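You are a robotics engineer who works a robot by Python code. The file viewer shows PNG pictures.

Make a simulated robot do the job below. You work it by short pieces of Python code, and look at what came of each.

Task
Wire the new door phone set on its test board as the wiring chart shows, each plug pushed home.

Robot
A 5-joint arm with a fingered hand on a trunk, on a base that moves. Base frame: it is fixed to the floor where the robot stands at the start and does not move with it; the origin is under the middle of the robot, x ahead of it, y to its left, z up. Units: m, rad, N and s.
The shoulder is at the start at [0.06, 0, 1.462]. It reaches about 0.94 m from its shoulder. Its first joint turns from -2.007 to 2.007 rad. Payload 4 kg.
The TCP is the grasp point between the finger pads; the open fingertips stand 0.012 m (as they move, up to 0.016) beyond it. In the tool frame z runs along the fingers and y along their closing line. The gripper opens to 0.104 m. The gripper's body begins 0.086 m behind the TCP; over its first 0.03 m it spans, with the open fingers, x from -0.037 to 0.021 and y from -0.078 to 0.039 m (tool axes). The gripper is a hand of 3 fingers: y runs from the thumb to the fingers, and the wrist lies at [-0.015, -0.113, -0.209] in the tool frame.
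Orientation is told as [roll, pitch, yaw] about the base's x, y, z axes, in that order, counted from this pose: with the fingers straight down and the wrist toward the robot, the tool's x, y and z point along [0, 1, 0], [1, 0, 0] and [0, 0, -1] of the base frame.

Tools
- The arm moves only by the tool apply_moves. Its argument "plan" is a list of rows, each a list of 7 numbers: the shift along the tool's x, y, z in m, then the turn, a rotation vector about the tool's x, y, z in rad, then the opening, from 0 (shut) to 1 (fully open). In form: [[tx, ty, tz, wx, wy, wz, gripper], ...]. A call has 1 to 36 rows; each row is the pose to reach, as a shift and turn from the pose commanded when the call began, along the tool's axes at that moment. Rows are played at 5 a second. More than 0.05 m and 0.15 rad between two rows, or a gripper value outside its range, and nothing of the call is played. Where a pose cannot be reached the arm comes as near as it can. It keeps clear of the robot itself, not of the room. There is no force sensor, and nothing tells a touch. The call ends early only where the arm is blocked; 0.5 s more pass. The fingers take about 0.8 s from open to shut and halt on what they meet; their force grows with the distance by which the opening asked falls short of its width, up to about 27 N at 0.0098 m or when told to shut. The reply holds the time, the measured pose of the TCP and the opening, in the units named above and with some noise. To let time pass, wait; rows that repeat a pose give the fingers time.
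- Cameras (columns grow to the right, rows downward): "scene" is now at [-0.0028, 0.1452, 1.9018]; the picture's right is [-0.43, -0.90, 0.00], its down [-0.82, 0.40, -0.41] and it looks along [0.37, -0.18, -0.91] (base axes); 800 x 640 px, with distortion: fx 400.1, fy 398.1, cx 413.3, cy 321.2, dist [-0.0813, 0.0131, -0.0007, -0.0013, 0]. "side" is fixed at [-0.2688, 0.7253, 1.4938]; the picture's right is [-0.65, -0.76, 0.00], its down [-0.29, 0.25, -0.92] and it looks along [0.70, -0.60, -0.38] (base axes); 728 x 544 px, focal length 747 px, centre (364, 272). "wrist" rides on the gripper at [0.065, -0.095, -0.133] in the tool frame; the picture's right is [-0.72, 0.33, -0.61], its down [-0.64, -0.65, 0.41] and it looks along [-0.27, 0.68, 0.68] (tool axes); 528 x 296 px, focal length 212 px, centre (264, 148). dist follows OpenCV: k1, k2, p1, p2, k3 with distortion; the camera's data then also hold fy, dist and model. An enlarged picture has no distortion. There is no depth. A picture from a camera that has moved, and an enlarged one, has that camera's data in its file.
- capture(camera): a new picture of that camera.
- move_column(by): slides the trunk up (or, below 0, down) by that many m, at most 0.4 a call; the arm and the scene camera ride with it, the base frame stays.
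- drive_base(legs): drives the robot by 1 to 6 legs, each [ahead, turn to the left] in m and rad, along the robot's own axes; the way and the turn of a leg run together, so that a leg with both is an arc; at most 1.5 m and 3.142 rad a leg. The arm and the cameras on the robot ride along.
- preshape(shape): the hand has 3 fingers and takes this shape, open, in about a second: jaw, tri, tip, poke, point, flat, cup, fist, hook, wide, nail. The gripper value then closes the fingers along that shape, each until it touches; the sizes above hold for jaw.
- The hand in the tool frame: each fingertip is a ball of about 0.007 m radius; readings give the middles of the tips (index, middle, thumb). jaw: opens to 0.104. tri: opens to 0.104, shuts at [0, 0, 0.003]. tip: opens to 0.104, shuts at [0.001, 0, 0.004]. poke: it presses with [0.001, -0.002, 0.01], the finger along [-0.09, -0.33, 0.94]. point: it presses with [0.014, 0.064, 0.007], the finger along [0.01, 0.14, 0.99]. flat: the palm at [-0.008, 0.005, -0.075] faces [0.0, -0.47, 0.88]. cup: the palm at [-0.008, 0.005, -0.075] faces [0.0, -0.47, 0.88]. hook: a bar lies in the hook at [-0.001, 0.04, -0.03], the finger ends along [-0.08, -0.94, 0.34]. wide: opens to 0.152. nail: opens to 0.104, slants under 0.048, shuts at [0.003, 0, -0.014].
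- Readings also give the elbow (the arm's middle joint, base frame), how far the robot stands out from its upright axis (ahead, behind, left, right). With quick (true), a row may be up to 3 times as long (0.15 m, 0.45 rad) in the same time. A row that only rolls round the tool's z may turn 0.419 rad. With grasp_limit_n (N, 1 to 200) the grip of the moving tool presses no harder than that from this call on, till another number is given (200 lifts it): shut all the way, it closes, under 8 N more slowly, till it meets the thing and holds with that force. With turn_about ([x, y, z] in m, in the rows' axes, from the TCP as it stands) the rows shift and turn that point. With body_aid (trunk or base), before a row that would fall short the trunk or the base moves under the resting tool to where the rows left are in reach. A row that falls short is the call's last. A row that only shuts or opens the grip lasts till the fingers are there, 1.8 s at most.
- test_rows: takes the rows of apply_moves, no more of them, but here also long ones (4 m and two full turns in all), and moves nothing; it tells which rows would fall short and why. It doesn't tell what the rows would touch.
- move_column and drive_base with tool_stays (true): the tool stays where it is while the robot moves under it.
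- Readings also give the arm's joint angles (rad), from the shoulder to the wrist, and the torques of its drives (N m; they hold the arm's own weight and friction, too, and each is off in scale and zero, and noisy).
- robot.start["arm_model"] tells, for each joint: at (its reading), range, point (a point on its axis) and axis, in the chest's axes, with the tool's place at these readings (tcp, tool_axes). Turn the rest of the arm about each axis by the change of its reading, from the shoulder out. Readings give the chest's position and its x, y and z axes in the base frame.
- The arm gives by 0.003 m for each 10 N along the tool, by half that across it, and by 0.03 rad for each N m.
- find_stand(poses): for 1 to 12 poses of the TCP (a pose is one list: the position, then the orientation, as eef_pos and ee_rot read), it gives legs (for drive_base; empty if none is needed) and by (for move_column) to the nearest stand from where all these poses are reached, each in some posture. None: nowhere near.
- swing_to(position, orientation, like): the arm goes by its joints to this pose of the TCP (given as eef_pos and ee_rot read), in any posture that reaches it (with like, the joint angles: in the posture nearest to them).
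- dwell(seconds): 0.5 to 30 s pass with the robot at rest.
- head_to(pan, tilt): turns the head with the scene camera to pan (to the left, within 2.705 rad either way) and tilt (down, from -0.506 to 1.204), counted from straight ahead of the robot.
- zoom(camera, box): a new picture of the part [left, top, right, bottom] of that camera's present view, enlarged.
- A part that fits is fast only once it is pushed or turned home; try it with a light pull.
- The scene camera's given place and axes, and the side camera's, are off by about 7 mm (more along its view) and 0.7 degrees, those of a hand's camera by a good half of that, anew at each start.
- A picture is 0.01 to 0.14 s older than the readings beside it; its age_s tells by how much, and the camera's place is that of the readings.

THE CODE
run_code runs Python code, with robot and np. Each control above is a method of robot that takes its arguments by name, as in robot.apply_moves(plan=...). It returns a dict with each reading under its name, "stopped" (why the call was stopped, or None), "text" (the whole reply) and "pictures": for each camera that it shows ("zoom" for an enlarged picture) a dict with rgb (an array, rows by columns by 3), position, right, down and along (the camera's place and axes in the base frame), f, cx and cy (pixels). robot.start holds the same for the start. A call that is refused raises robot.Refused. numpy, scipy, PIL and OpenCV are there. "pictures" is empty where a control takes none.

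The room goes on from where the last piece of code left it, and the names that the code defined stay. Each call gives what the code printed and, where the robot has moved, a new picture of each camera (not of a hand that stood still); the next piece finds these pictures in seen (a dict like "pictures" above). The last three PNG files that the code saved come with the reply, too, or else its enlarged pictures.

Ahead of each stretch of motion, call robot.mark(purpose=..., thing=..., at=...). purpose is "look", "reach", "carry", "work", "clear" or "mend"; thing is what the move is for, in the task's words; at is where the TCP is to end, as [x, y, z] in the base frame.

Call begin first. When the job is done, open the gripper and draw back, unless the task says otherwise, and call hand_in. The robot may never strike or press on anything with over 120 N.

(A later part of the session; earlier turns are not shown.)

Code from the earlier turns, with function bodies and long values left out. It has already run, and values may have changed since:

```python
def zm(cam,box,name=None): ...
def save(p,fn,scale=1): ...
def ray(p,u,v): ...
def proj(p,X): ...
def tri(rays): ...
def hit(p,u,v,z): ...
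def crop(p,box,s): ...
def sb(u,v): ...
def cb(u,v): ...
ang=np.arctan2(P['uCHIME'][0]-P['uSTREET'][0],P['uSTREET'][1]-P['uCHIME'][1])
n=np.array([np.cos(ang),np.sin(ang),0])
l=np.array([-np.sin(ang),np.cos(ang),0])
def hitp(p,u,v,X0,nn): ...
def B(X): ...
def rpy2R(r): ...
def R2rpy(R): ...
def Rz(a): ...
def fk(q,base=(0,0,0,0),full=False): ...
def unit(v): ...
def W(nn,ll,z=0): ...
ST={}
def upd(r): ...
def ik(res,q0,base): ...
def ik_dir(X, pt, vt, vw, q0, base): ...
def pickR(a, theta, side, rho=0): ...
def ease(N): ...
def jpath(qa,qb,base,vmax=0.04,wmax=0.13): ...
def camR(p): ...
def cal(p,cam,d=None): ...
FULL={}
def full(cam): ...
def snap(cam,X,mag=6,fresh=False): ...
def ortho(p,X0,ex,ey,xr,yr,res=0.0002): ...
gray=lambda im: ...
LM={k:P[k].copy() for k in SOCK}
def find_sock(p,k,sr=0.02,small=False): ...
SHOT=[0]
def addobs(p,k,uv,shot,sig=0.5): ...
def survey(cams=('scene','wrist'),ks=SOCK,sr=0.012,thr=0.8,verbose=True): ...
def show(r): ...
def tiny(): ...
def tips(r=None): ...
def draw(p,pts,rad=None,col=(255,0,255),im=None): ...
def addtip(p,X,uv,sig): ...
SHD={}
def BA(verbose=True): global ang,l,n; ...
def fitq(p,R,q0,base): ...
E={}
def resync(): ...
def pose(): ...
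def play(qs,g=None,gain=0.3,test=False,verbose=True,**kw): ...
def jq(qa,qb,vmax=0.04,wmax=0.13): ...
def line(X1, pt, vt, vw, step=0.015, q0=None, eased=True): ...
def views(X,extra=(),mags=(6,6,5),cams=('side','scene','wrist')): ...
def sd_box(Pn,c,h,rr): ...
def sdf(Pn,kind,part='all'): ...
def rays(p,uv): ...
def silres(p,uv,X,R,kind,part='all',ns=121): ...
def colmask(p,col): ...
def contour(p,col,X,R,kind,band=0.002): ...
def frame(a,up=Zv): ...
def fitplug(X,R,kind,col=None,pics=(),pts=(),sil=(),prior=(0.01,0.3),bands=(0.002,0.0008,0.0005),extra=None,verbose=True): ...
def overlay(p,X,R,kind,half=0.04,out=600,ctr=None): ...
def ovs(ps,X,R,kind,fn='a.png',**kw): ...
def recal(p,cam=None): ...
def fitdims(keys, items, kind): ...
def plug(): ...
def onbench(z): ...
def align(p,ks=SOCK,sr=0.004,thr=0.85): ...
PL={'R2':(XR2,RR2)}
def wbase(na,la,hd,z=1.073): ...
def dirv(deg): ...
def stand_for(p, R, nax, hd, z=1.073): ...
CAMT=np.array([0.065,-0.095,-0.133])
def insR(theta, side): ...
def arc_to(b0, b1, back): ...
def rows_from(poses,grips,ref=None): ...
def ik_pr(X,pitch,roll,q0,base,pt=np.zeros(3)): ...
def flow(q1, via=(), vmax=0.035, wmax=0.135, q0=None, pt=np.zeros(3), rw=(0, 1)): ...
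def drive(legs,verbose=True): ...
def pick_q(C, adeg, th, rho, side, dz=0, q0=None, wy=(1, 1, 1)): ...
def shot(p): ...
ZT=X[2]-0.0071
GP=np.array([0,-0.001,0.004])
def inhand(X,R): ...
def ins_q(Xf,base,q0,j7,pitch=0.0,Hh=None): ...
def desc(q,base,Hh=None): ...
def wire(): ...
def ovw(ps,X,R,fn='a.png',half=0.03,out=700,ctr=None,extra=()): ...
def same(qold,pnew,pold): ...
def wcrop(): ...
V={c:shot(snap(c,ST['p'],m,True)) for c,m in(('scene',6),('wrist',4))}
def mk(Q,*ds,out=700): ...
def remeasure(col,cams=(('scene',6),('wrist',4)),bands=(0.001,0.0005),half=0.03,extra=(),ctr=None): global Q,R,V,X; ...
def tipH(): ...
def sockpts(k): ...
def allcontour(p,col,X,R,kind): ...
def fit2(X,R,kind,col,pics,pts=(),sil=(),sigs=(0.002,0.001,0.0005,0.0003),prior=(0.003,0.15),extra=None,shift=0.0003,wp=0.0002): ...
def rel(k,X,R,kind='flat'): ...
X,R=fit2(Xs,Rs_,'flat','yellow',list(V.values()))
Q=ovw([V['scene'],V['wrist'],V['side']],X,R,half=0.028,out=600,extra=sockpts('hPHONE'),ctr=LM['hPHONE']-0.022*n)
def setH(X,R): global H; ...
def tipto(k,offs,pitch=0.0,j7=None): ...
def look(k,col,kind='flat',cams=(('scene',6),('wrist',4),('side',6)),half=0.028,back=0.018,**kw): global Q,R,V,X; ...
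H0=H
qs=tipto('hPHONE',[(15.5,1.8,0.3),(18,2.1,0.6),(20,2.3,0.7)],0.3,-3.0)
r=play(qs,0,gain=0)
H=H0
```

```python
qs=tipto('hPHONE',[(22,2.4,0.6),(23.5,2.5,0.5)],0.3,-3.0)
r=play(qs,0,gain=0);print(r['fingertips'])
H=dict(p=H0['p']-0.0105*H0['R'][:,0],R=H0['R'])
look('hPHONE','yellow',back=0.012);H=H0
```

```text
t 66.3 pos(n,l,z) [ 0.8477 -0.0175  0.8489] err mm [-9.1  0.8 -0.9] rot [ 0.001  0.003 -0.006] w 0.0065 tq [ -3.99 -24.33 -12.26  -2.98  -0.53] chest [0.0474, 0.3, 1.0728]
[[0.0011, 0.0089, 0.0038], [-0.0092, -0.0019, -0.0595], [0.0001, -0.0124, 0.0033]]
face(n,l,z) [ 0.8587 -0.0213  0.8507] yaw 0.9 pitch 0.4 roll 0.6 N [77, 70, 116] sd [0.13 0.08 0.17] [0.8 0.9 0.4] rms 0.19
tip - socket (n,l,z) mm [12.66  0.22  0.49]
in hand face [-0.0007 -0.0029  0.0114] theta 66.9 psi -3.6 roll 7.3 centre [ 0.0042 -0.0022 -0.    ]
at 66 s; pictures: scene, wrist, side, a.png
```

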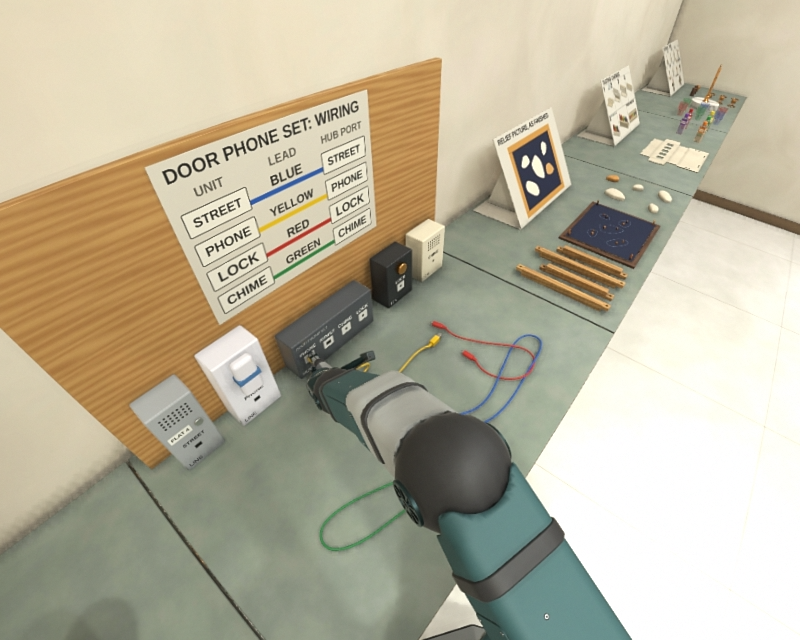

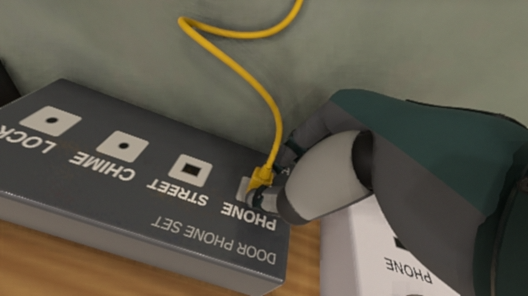

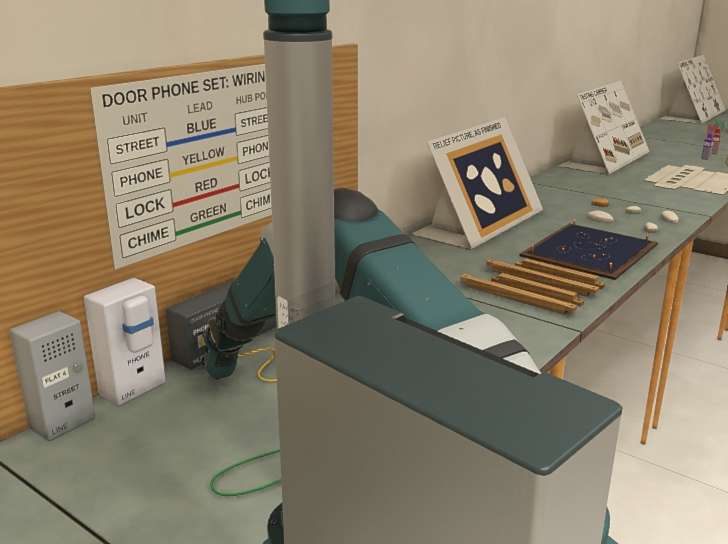

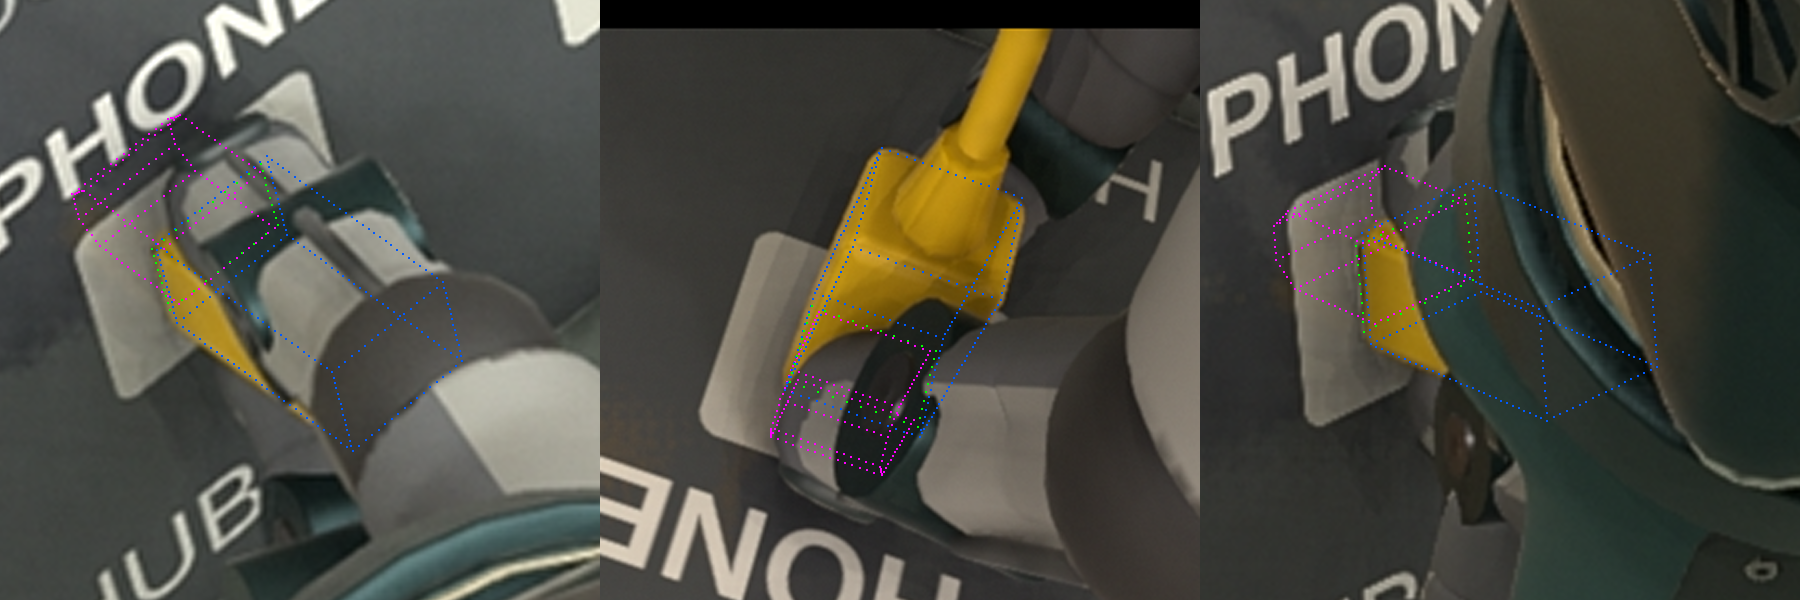

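```python
qs=tipto('hPHONE',[(19,2.2,0.5),(15,2.0,0.5),(12.3,2.0,0.5)],0.3,-3.0)
r=play(qs,0,gain=0);print(r['fingertips'])
H=dict(p=H0['p']+0.000*H0['R'][:,0],R=H0['R'])
look('hPHONE','yellow',back=0.012);H=H0
```

```text
t 67.2 pos(n,l,z) [ 0.8468 -0.019   0.8495] err mm [ 1.1 -0.5 -0.4] rot [0.004 0.002 0.002] w 0.0062 tq [ -0.66 -20.73  -5.71  -0.46  -0.14] chest [0.0488, 0.2996, 1.0721]
[[0.0011, 0.0089, 0.0038], [-0.0092, -0.0019, -0.0595], [-0.0011, -0.0123, 0.0024]]
face(n,l,z) [ 0.8586 -0.0213  0.8506] yaw 0.4 pitch 0.6 roll 0.9 N [76, 68, 123] sd [0.13 0.08 0.17] [0.8 0.8 0.4] rms 0.17
tip - socket (n,l,z) mm [12.69  0.13  0.49]
in hand face [-0.0025 -0.0021  0.0115] theta 67.7 psi -3.9 roll 7.1 centre [ 0.0022 -0.0013  0.    ]
at 67 s; pictures: scene, wrist, side, a.png
```

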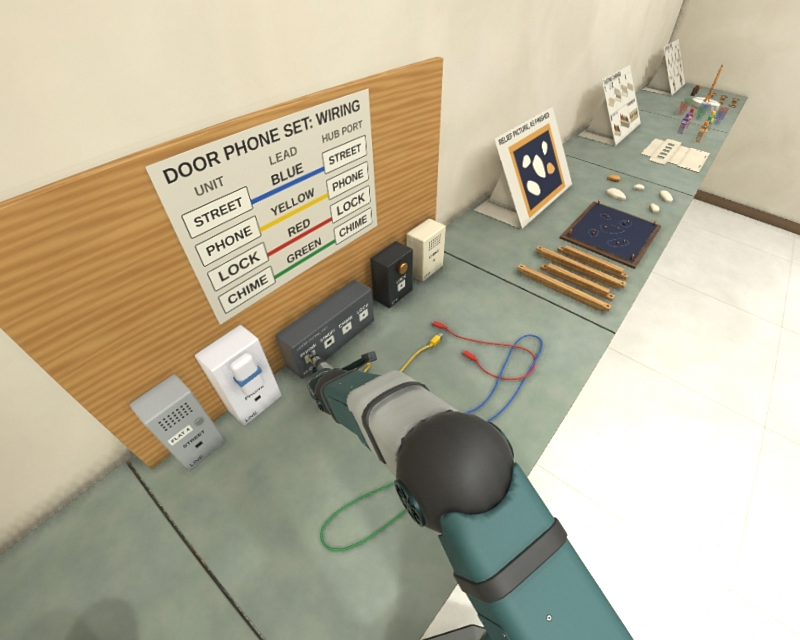

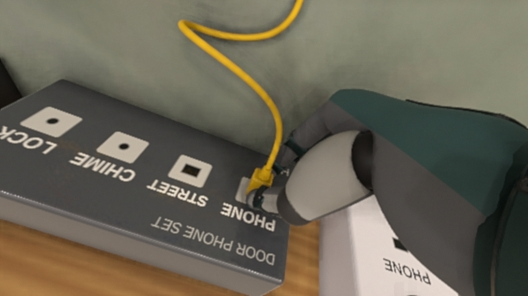

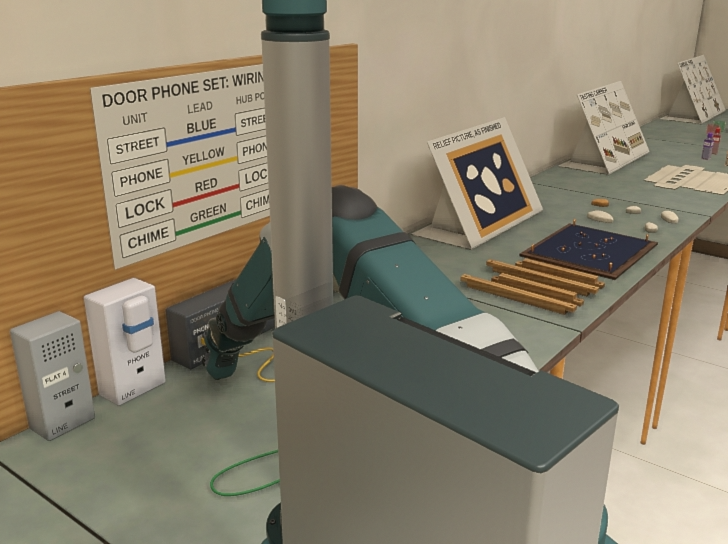

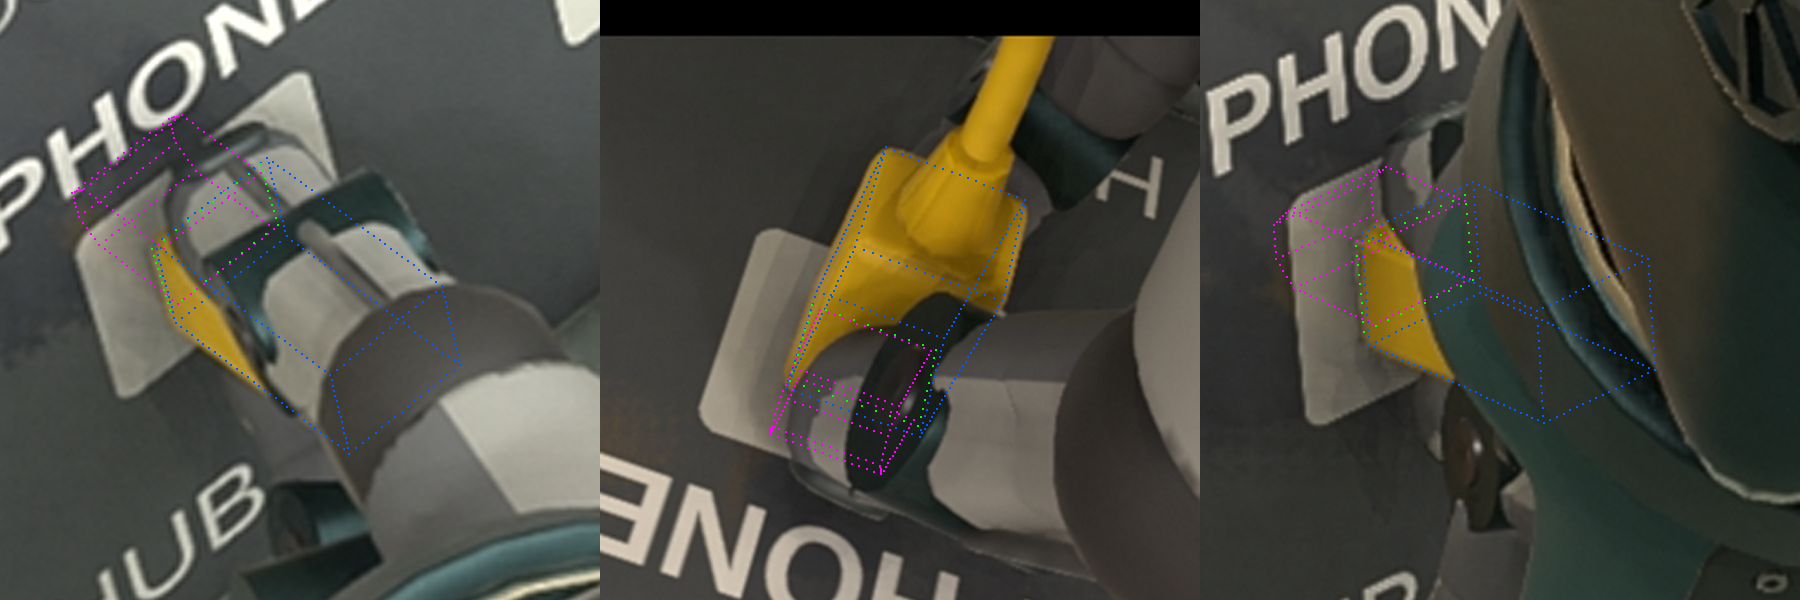

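```python
def slide(dX,N=3,q0=None):
    q=E['q'] if q0 is None else q0;p0=fk(q,E['base'])[0];out=[];pit,rol=q[1:4].sum(),q[4]
    for s in ease(N):
        q,e=ik_pr(p0+dX*s,pit,rol,q,E['base']);assert e<3e-4,e;out.append(q)
    return out
p_,R_=pose()
robot.mark(purpose='clear',thing='yellow plug in hub PHONE port',at=[float(v) for v in p_-0.06*R_[:,2]])
q1_=slide(0.0012*n,1)
qs=q1_*2+slide(-0.055*R_[:,2]+0.012*l+[0,0,0.003],4,q1_[-1])
r=play(qs,[0.2,0.27]+[0.27]*4,gain=0.3)
survey(('wrist','scene'),sr=0.005,verbose=False);BA(False)
def seat(k,col,kind,cams=(('scene',6),('wrist',4),('side',6)),fn='a.png',half=0.028,X0=None):
    global V,Q
    X=LM[k].copy() if X0 is None else X0;R=frame(n)
    V={c:snap(c,X-0.015*n,m,True) for c,m in cams};V={c:shot(p) for c,p in V.items() if p is not None}
    X,R=fit2(X,R,kind,col,list(V.values()),sigs=(0.001,0.0005,0.0003));d=X-LM[k];print(k,'gap mm',round(-d@n*1e3,2),'l',round(d@l*1e3,2),'z',round(d[2]*1e3,2))
    Q=ovs(list(V.values()),X,R,None,fn,half=half,out=600,ctr=LM[k]-0.014*n)
    return X,R
seat('hPHONE','yellow','flat')
sc=shot(snap('scene',PL['Y2'][0],6,True))
PL['Y2']=fit2(PL['Y2'][0]+W(-0.001,-0.002,-0.001),PL['Y2'][1],'flat','yellow',[sc],extra=lambda X,R:[(X[2]-ZT-0.0071)/0.0002,R[2,0]/0.01,R[2,2]/0.02],sigs=(0.003,0.002,0.001,0.0005))
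ovs([sc],*PL['Y2'],'flat','b.png',half=0.05)
```

```text
t 69.5 pos(n,l,z) [0.7963 0.0134 0.8595] err mm [0.3 0.  1. ] rot [-0.001 -0.001 -0.001] w 0.0305 tq [  0.5  -18.6   -5.43  -0.59  -0.2 ] chest [0.0487, 0.2997, 1.0721]
face(n,l,z) [ 0.8588 -0.0212  0.8505] yaw 1.0 pitch 0.2 roll 2.4 N [167, 103, 124] sd [0.11 0.07 0.11] [0.6 0.4 0.3] rms 0.22
hPHONE gap mm 0.5 l 0.06 z 0.18
face(n,l,z) [ 0.6967 -0.2754  0.808 ] yaw -89.9 pitch 0.0 roll 88.9 N [154] sd [0.16 0.17 0.2 ] [0.7 0.4 0.5] rms 0.2
at 69 s; pictures: scene, wrist, side, a.png, b.png
```

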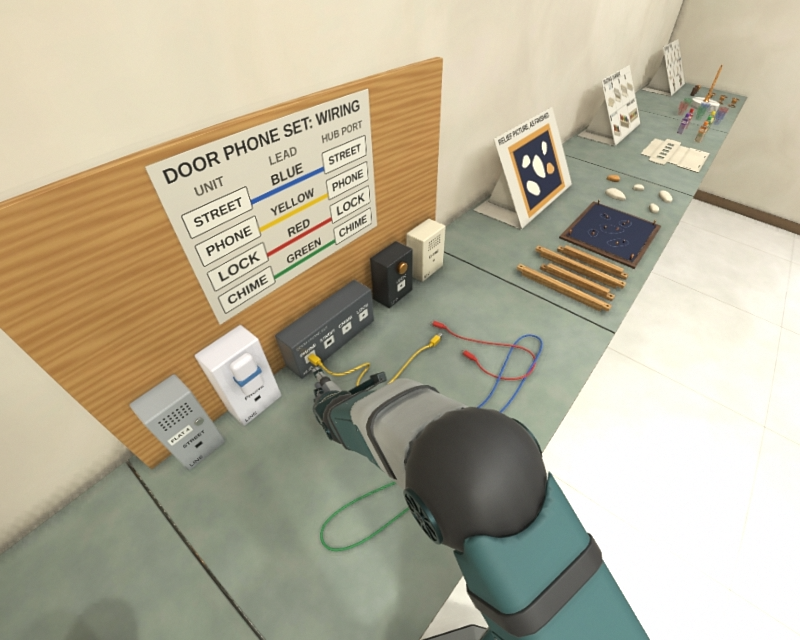

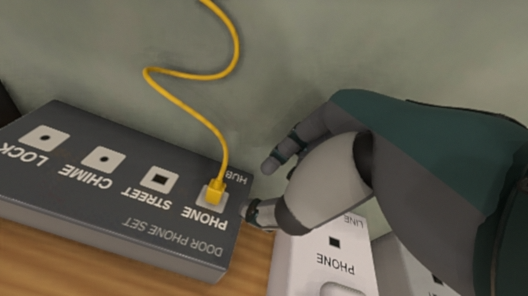

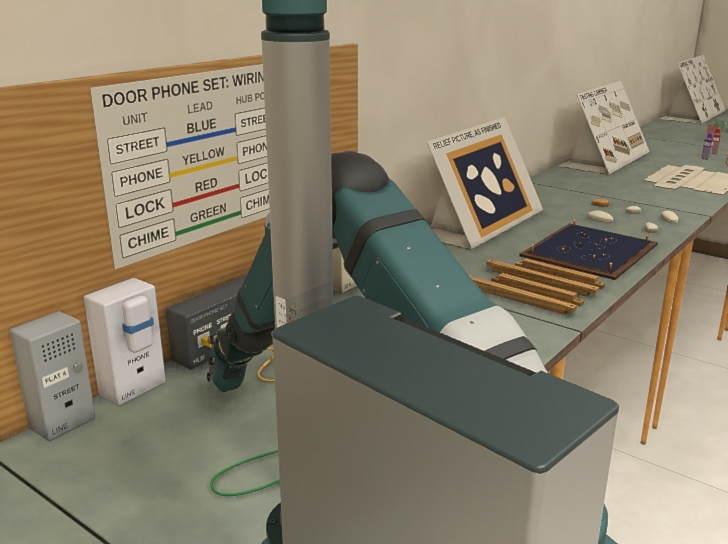

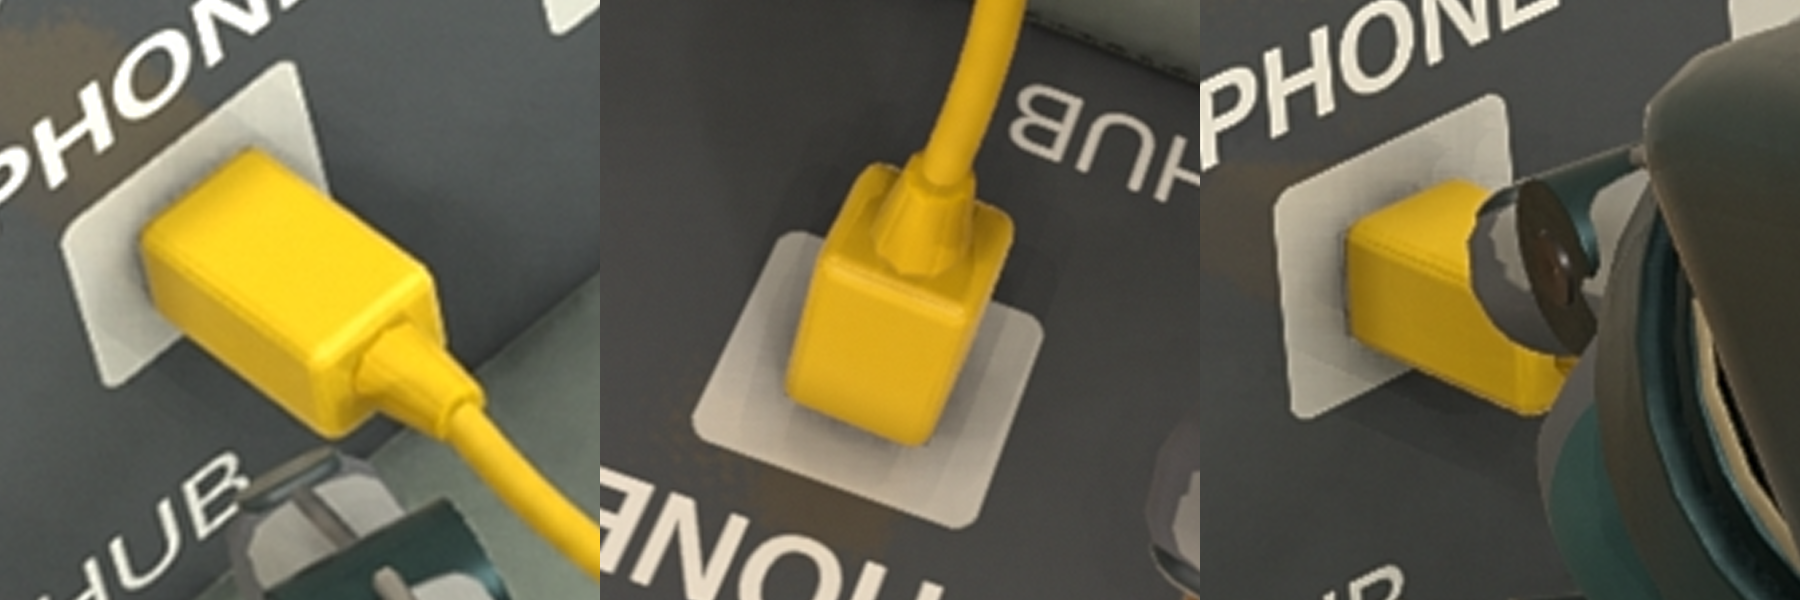

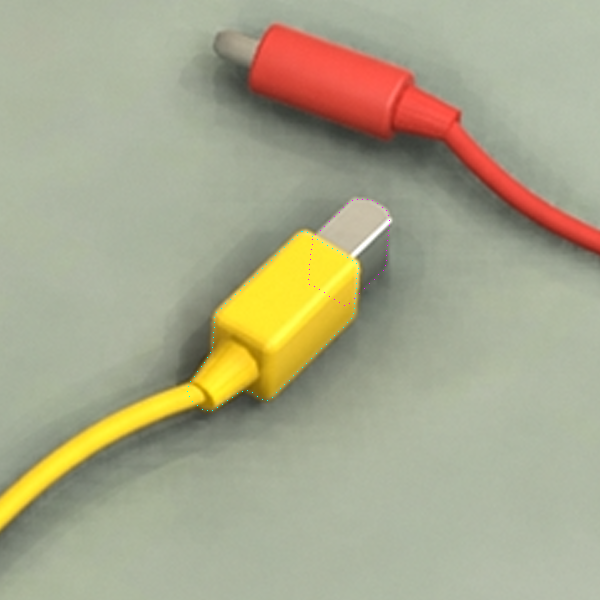

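```python
X,R=PL['Y2'];C=X-0.0135*R[:,0];C[2]=ZT+0.0088
for psi in(8,10,12):
    Rp=pickR(dirv(-89.9+psi),np.radians(59),-1,np.radians(5));pp=C-Rp@GP;print(psi,stand_for(pp,Rp,0.084,-90))
Rp=pickR(dirv(-89.9+11),np.radians(59),-1,np.radians(5));pp=C-Rp@GP
la=stand_for(pp,Rp,0.084,-90)[0];bA=wbase(0.084,la,-90)
qP,e=fitq(pp,Rp,np.array([-0.8,1.3,0.8,0,-1.2]),bA);print(la,qP,e)
qH,e=ik_pr(pp+[0,0,0.13]-0.04*dirv(-40),qP[1:4].sum(),qP[4],qP,bA);print(qH,e)
p_,R_=pose();pe=fk(qH,E['base'])[0];print(B(pe))
qs=flow(qH,[p_-0.05*n+[0,0,0.12]],vmax=0.04,wmax=0.125,rw=(0.1,1))
print(len(qs),min((lambda p,R:(p+R@CAMT)[2])(*fk(q,E['base'])) for q in qs))
t=play(qs,0.25,test=True);print(t)
if t.startswith('every'):
    robot.mark(purpose='reach',thing='second yellow lead plug',at=[float(v) for v in pp])
    r=play(qs,0.25)
    hd=np.degrees(E['base'][2]-ang)
    r=drive([[0.05,float(np.radians(-16))],[0.05,float(np.radians(-90-hd+16))]])
    tiny()
```

```text
8 (np.float64(0.4027410112975909), np.float64(0.6734987397955219), np.float64(-42.43157120277758))
10 (np.float64(0.3633298056401042), np.float64(0.6468074031149538), np.float64(-40.43157120277758))
12 (np.float64(0.3262473163039352), np.float64(0.6226329780103016), np.float64(-38.43157120277758))
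0.3445159216259431 [-0.8826  1.2293  1.0745 -0.2527 -1.2977] 7.862597820717419e-07
[-0.8832  0.8603  1.391  -0.2002 -1.2977] 2.105311639625528e-14
[ 0.619 -0.355  0.941]
20 0.9624443128534051
every row is in reach
fingertips at the last pose, as now bent (base frame): [[0.697, -0.225, 0.937], [0.665, -0.193, 0.974], [0.655, -0.236, 0.942]]
t 73.9 pos(n,l,z) [ 0.6175 -0.3533  0.9398] err mm [-1.5  1.8 -1.6] rot [ 0.001 -0.001  0.001] w 0.0265 tq [  0.3  -19.43  -6.63  -0.77  -0.06] chest [0.0487, 0.2998, 1.0721]
t 76.5 base(n,l) 0.08399526131676684 0.18786156093338535 hd -90.14360980066962 stopped None [0.596, 0.286, 0.622, 0.326] [] w 0.0266
at 76 s; pictures: scene, wrist, side, t.png
```

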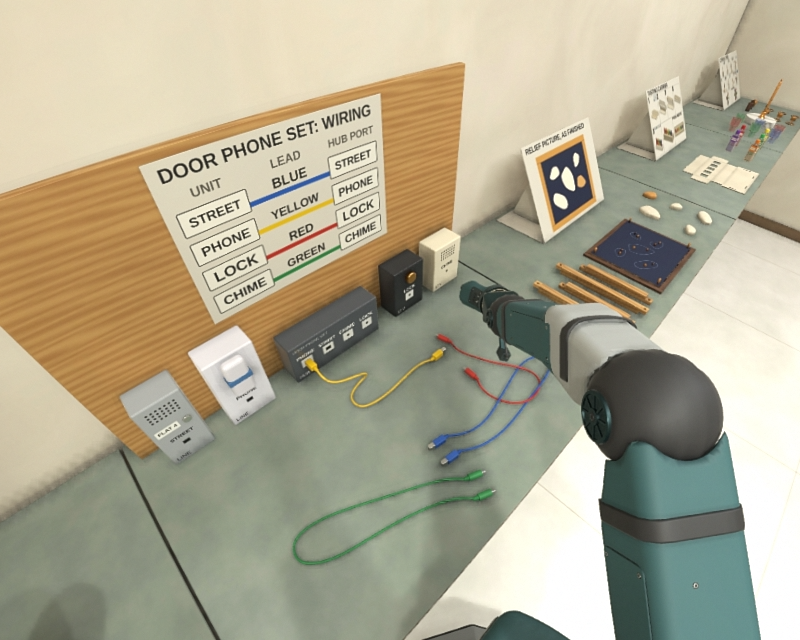

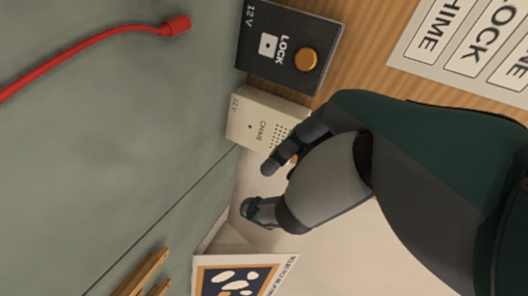

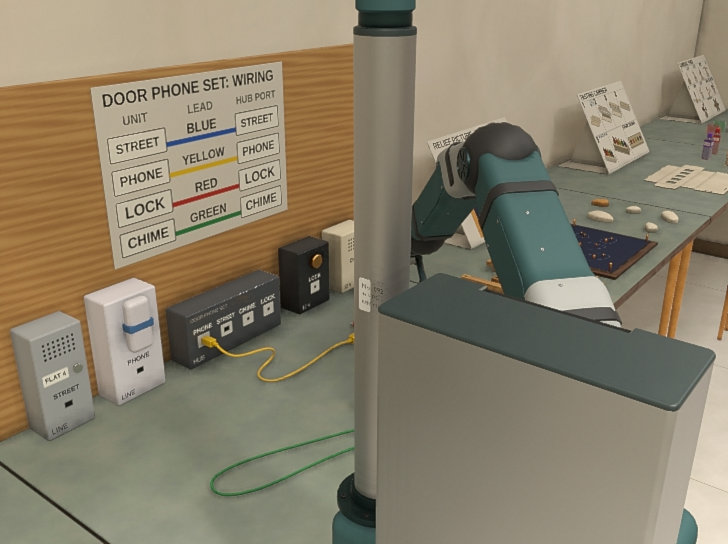

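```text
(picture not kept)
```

```python
survey(('scene','wrist'),sr=0.008,verbose=False);BA(False)
sc=shot(snap('scene',PL['Y2'][0],6,True))
r=drive([[-0.187,0]])
if not r['stopped']:
    survey(('scene','wrist'),sr=0.008,verbose=False);BA(False)
    w=shot(snap('wrist',PL['Y2'][0],4,True))
    def bench(kind): 
        h=0.0071 if kind=='flat' else 0.0063
        return lambda X,R:[(X[2]-ZT-h)/0.0005,R[2,0]/0.02]
    PL['Y2']=fit2(*PL['Y2'],'flat','yellow',[sc,w],extra=bench('flat'));X,R=PL['Y2']
    ovs([sc,w],X,R,'flat',half=0.04,out=500)
    C=X-0.015*R[:,0];C[2]=X[2]+0.0012
    qP=pick_q(C,-80.5,59,5,-1,0,qP,(1,4,4))
    qs=flow(qP,[C+[0,0,0.09],C+[0,0,0.04]],pt=GP,vmax=0.022)
    t=play(qs,0.24,test=True);print(len(qs),t)
```

```text
t 78.0 base(n,l) 0.08523838669675662 0.37121308898439204 hd -90.18524786616125 stopped None [0.597, 0.286, 0.622, 0.326] [] w 0.0266
face(n,l,z) [ 0.6965 -0.2755  0.8082] yaw -89.9 pitch 0.0 roll 88.4 N [161, 115] sd [0.16 0.13 0.19] [0.7 0.4 0.5] rms 0.19
q [-0.8616  1.2827  0.9588 -0.1904 -1.2976] dir -80.3 theta 59.0 rho 5.0 poserr 0.0 cam [ 0.58  -0.127  0.832]
9 every row is in reach
fingertips at the last pose, as now bent (base frame): [[0.752, -0.112, 0.807], [0.719, -0.083, 0.843], [0.714, -0.125, 0.811]]
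at 78 s; pictures: scene, wrist, side, a.png
```

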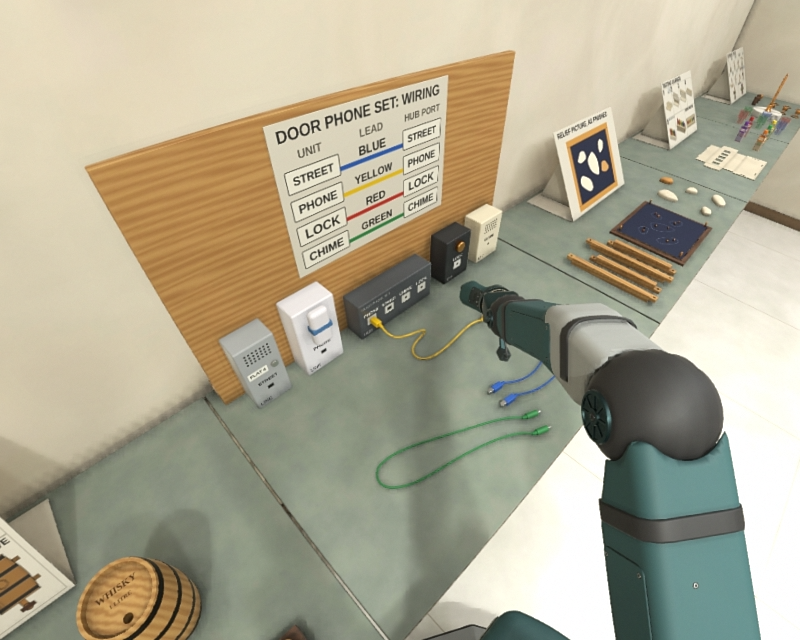

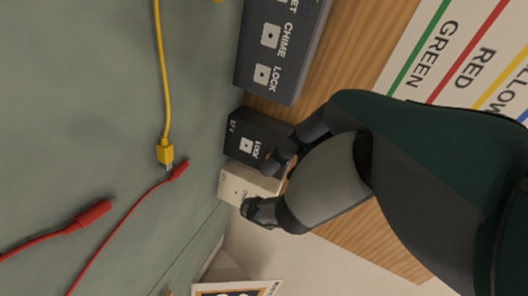

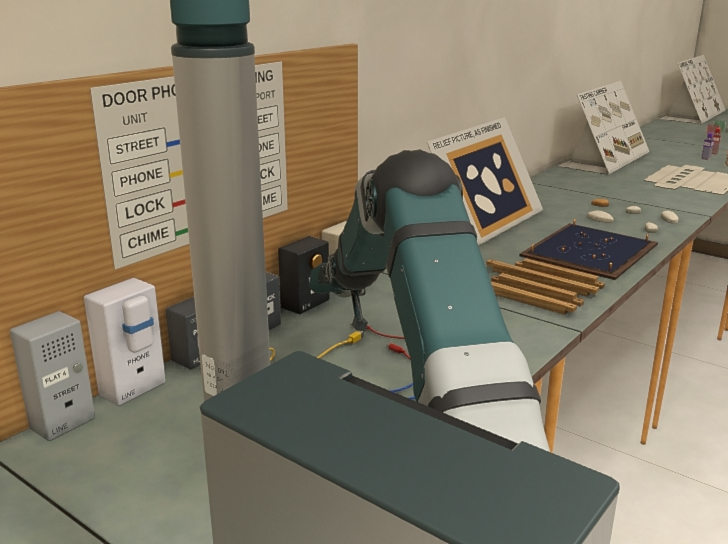

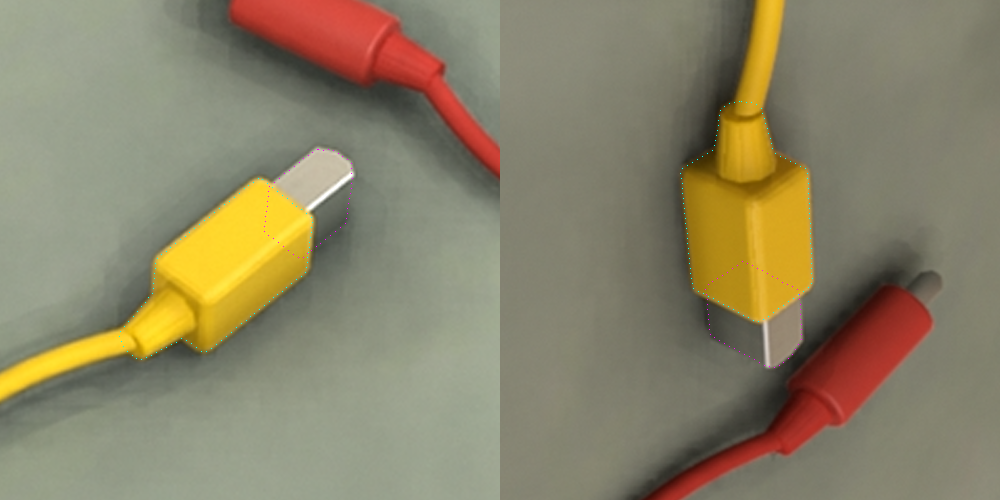

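```python
def refine():
    # tool pose from the wrist camera's fitted pose
    d=SHD.get(('wrist',SHOT[0]))
    if d is None: return
    pr=FULL.get('wrist') or full('wrist')['raw']
    c0,c1=cal(pr,'wrist'),cal(pr,'wrist',d);Rd=camR(c1)@camR(c0).T
    p=c1['position']+Rd@(ST['p']-c0['position']);R=Rd@ST['R']
    qm,e=fitq(p,R,E['q'],E['base']);p0=pose()[0];E['q']=E['q']+0.6*(qm-E['q']);print('refined by',((pose()[0]-p0)*1e3).round(1))
refine()
qs=flow(qP,[C+[0,0,0.09],C+[0,0,0.04]],pt=GP,vmax=0.022)
r=play(qs+[qs[-1]]*3,[0.24]*(len(qs)+1)+[0,0],grasp_limit_n=12,gain=0.1);print(r['fingertips'])
w=snap('wrist',C,4,True);ovs([w],X,R,'flat',half=0.035,out=500)
if 0.006<r['width']<0.013:
    bB=wbase(0.085,0.51,-90)
    aa=unit([-0.5,-0.03,0.866]);Rt=frame(aa,np.array([0,-1.,0]));H=dict(p=np.array([-0.004,-0.002,0.015]),R=Rt)
    for la in(0.48,0.51,0.54):
        bB=wbase(0.085,la,-90);qI,e=ins_q(LM['uPHONE']+0.008*n,bB,np.array([-0.9,1.3,0.6,0.2]),-3.0);print(la,round(e,4),desc(qI,bB))
    qC,e=ik_pr(W(0.70,-0.08,0.885),qI[1:4].sum(),qI[4],E['q'],E['base']);print(qC,e)
    p_,R_=pose()
    qs=flow(qC,[p_+[0,0,0.08],p_+[0,0,0.10]+0.05*l],vmax=0.025,wmax=0.12,rw=(0.15,1))
    t=play(qs,0,test=True);print(len(qs),t)
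    if t.startswith('every'):
        robot.mark(purpose='carry',thing='second yellow plug to PHONE unit',at=[float(v) for v in LM['uPHONE']-0.014*n])
        r=play(qs,0,grasp_limit_n=20);print(r['fingertips'])
        survey(('wrist','scene'),sr=0.008,verbose=False);BA(False)
        X,R=plug();V={c:shot(snap(c,X,m,True)) for c,m in(('scene',6),('wrist',4))}
        X,R=fit2(X,R,'flat','yellow',list(V.values()));inhand(X,R);Q=ovw(list(V.values()),X,R,'b.png',out=600)
```

```text
refined by [-0.7 -0.1 -0.3]
t 81.9 pos(n,l,z) [ 0.6975 -0.2551  0.8127] err mm [0.3 1.8 1.3] rot [-0.003  0.001  0.003] w 0.0108 tq [  1.22 -22.23  -6.05  -0.8   -0.06] chest [0.0114, 0.3812, 1.0721]
[[0.0014, 0.0095, 0.004], [-0.0087, -0.0039, -0.0532], [0.0004, -0.0121, 0.0019]]
0.48 0.0 {'yaw': 4.9, 'pitch': 0.0, 'roll': 7.9, 'reach': 0.632, 'q': array([-1.225,  1.156,  1.089,  0.061, -3.   ])}
0.51 0.0 {'yaw': 3.0, 'pitch': 0.0, 'roll': 7.9, 'reach': 0.643, 'q': array([-1.192,  1.194,  1.011,  0.102, -3.   ])}
0.54 0.0 {'yaw': 1.1, 'pitch': 0.0, 'roll': 7.9, 'reach': 0.655, 'q': array([-1.16 ,  1.24 ,  0.917,  0.15 , -3.   ])}
[-1.0348  0.8448  1.6107 -0.1487 -3.    ] 1.5954110850842354e-11
19 every row is in reach
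fingertips at the last pose, as now bent (base frame): [[0.704, 0.057, 0.874], [0.658, 0.088, 0.894], [0.704, 0.056, 0.896]]
t 86.2 pos(n,l,z) [ 0.6999 -0.0795  0.8827] err mm [-0.1  0.5 -2.3] rot [-0.001  0.001  0.001] w 0.0093 tq [  1.   -18.62  -5.37  -0.68  -0.18] chest [0.01, 0.3816, 1.0732]
[[0.0021, 0.01, 0.0046], [-0.0088, -0.0024, -0.059], [0.0028, -0.0124, 0.0025]]
face(n,l,z) [ 0.7155 -0.0872  0.8841] yaw -7.8 pitch 3.3 roll 9.3 N [88, 45] sd [0.19 0.19 0.38] [1.2 1.1 0.7] rms 0.17
in hand face [-0.0032 -0.0027  0.017 ] theta 61.2 psi -5.3 roll -1.5 centre [ 0.0028 -0.0016  0.0061]
at 86 s; pictures: scene, wrist, side, a.png, b.png
```

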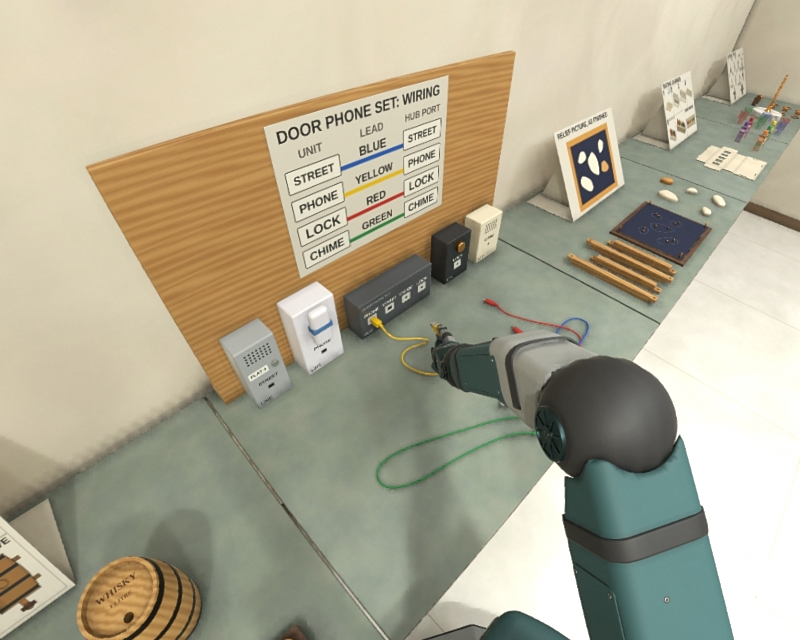

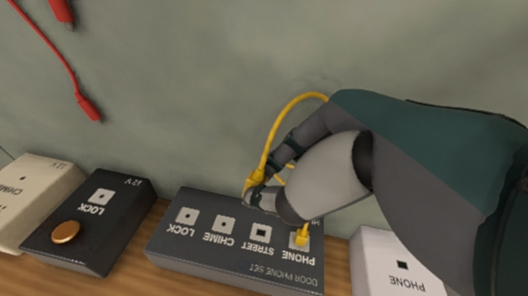

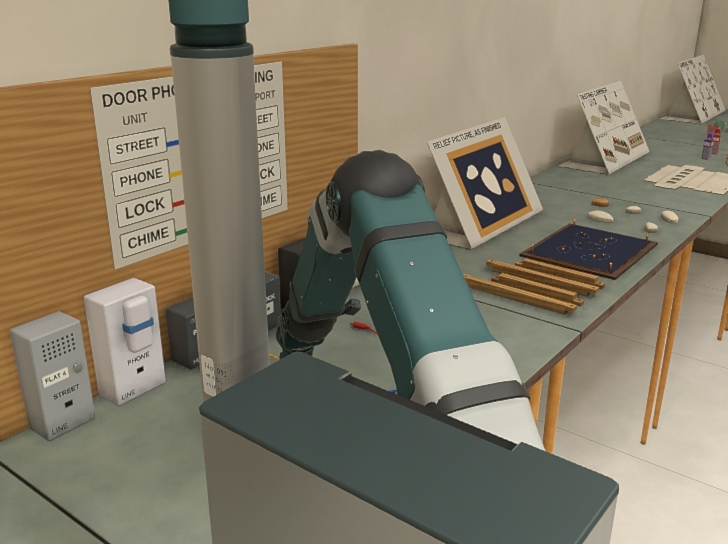

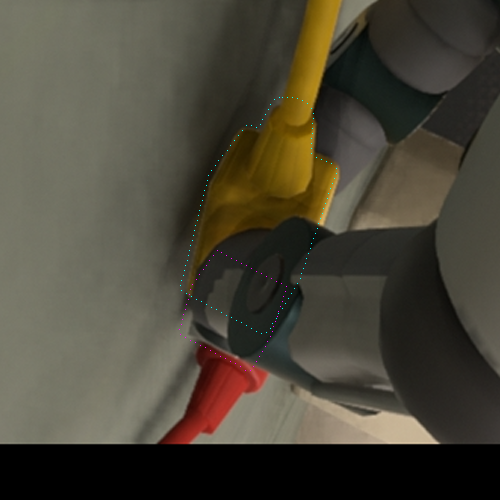

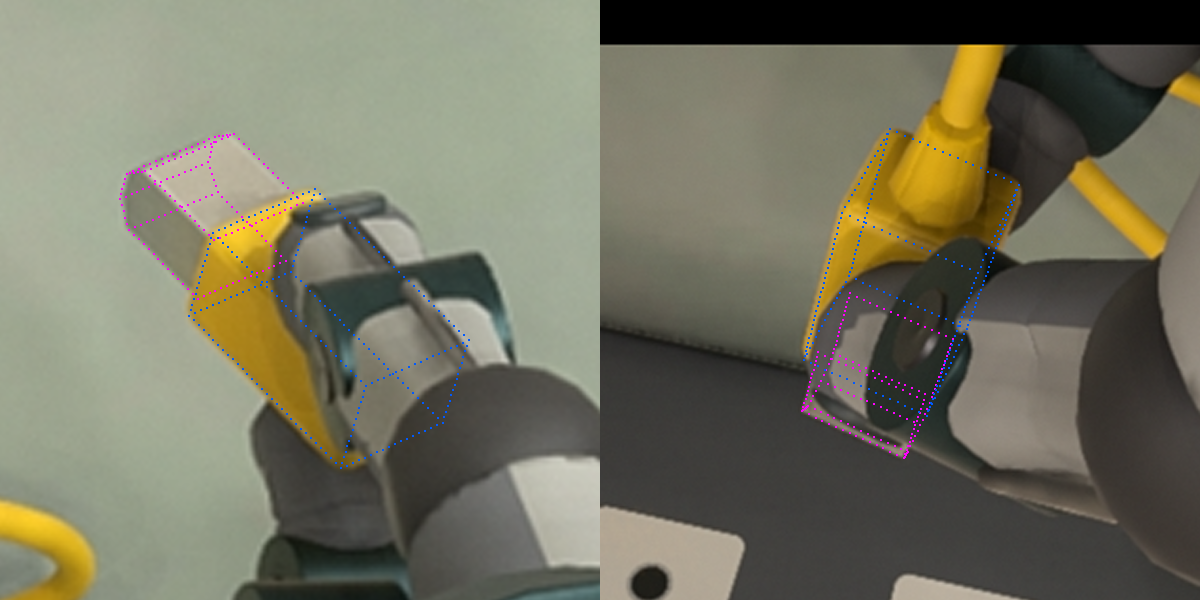

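```python
setH(X,R)
for la in(0.45,0.47,0.49):
    bB=wbase(0.085,la,-90);qI,e=ins_q(LM['uPHONE']+0.008*n,bB,np.array([-0.9,1.3,0.6,0.2]),-3.0);print(la,round(e,4),desc(qI,bB))
r=drive([[-0.105,0]])
if not r['stopped']:
    qI,e=ins_q(LM['uPHONE']-0.009*n,E['base'],E['q'],-3.0,0.5,tipH());print(e,desc(qI,E['base']))
    pI=fk(qI,E['base'])[0]
    qs=flow(qI,[pI-0.07*n+[0,0,0.01]],vmax=0.025)
    r=play(qs+[qs[-1]]*2,0,grasp_limit_n=25,gain=0.1);print(r['fingertips'])
    look('uPHONE','yellow',back=0.022)
```

```text
0.45 0.0 {'yaw': 5.2, 'pitch': 0.0, 'roll': 10.7, 'reach': 0.627, 'q': array([-1.26 ,  1.117,  1.124,  0.128, -3.   ])}
0.47 0.0 {'yaw': 3.9, 'pitch': 0.0, 'roll': 10.7, 'reach': 0.634, 'q': array([-1.237,  1.138,  1.079,  0.152, -3.   ])}
0.49 0.0 {'yaw': 2.6, 'pitch': 0.0, 'roll': 10.7, 'reach': 0.641, 'q': array([-1.215,  1.163,  1.029,  0.177, -3.   ])}
t 87.4 base(n,l) 0.0841271639377366 0.47745235394517976 hd -90.18183823182417 stopped None [0.468, 0.286, 0.631, 0.326] [] w 0.0093
3.9221007377872553e-10 {'yaw': 2.7, 'pitch': 0.5, 'roll': 10.5, 'reach': 0.608, 'q': array([-1.219,  1.065,  1.239,  0.055, -3.   ])}
t 89.9 pos(n,l,z) [0.8216 0.1233 0.8488] err mm [ 1.5 -0.2 -2.5] rot [-0.004 -0.001 -0.001] w 0.0087 tq [  0.25 -21.53  -5.67  -0.77  -0.17] chest [-0.0092, 0.486, 1.0727]
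[[0.001, 0.0098, 0.004], [-0.0088, -0.0024, -0.059], [0.0008, -0.0104, 0.0025]]
face(n,l,z) [0.839  0.119  0.8492] yaw 3.8 pitch 2.4 roll 8.6 N [152, 69] sd [0.2  0.14 0.33] [0.9 0.9 0.6] rms 0.18
tip - socket (n,l,z) mm [-6.8   0.1  -0.53]
in hand face [-0.0039 -0.0026  0.0173] theta 59.8 psi -6.8 roll 0.4 centre [ 0.0024 -0.0011  0.0066]
at 90 s; pictures: scene, wrist, side, a.png
```

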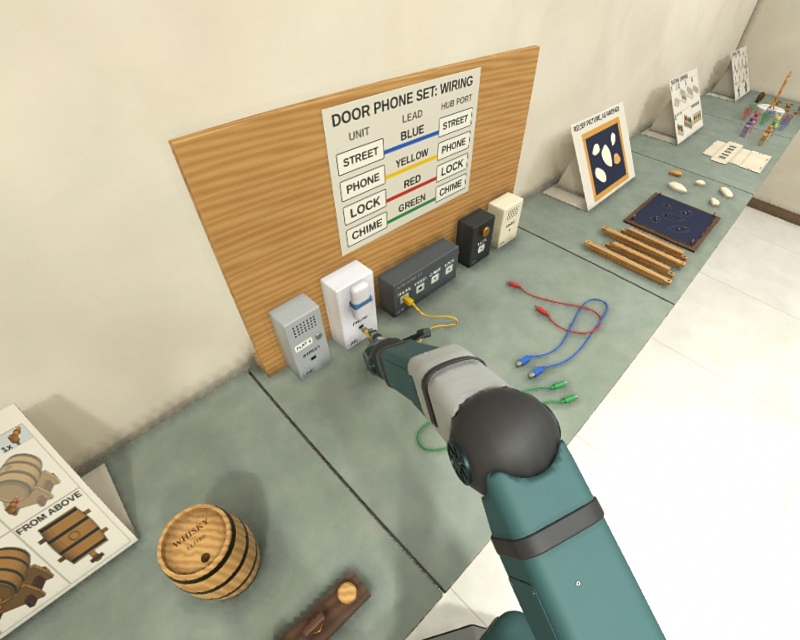

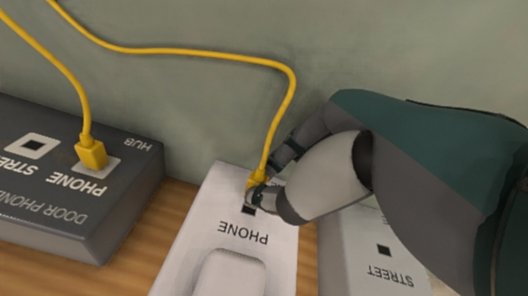

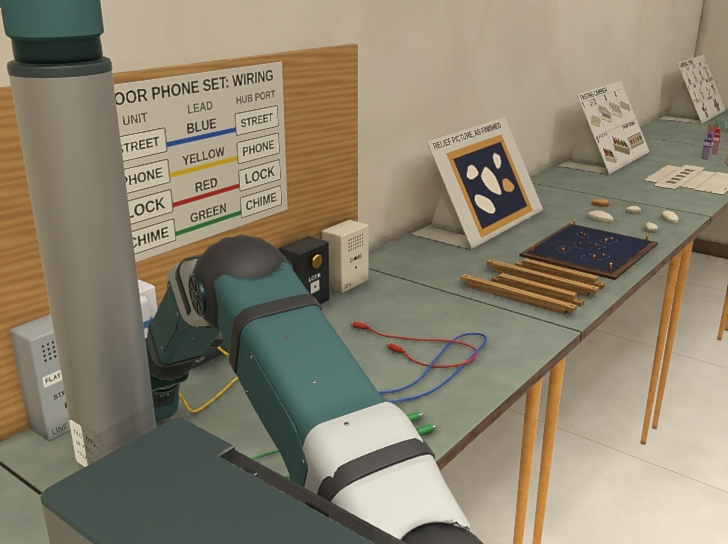

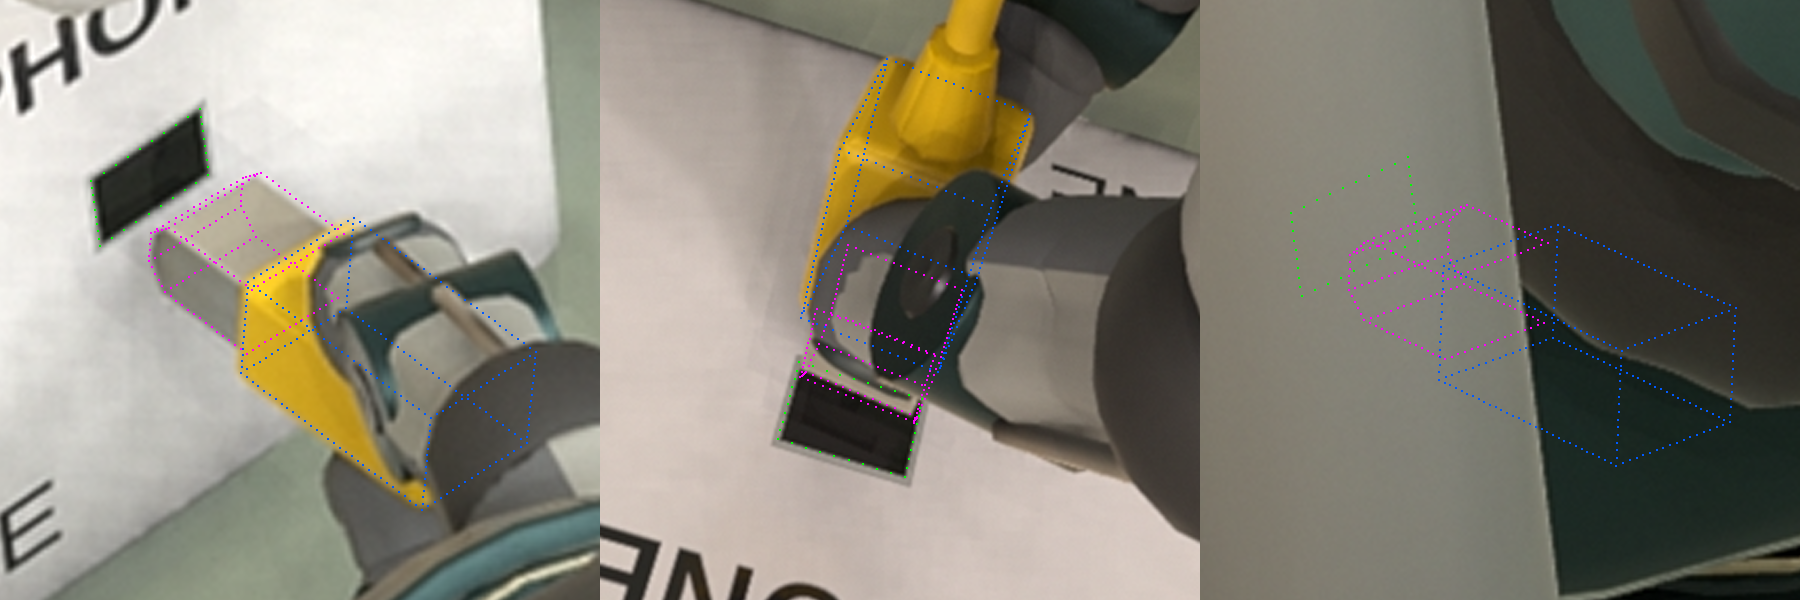

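```python
setH(X,R)
robot.mark(purpose='work',thing='second yellow plug into PHONE unit',at=[float(v) for v in LM['uPHONE']-0.017*n])
qs=tipto('uPHONE',[(-4,0,-0.1),(-1.8,0,0.1),(0,0,0.1),(1.8,0.1,0.1),(3.6,0.2,0.15),(5.0,0.3,0.2)],2.5,-3.001);print(desc(qs[-1],E['base']))
r=play(qs,0,gain=0);print(r['fingertips'])
H0=H;H=dict(p=H0['p']-0.002*H0['R'][:,0],R=H0['R'])
look('uPHONE','yellow',cams=(('scene',6),('wrist',4)),back=0.014);H=H0
```

```text
{'yaw': 4.1, 'pitch': 2.5, 'roll': 8.5, 'reach': 0.619, 'q': array([-1.224,  1.096,  1.176,  0.085, -3.001])}
t 91.3 pos(n,l,z) [0.8301 0.1244 0.85  ] err mm [-2.   1.  -1.7] rot [ 0.003  0.003 -0.004] w 0.0088 tq [ -1.66 -21.01  -7.54  -1.2   -0.23] chest [-0.0111, 0.486, 1.0724]
[[0.001, 0.0098, 0.004], [-0.0088, -0.0024, -0.059], [0.0008, -0.0104, 0.0025]]
face(n,l,z) [0.8477 0.1187 0.8499] yaw 3.4 pitch 3.6 roll 9.5 N [154, 81] sd [0.18 0.12 0.3 ] [0.9 0.8 0.5] rms 0.18
tip - socket (n,l,z) mm [ 1.92 -0.28  0.44]
in hand face [-0.0026 -0.0024  0.0182] theta 60.1 psi -8.1 roll -0.3 centre [ 0.0036 -0.0006  0.0075]
at 91 s; pictures: scene, wrist, side, a.png
```

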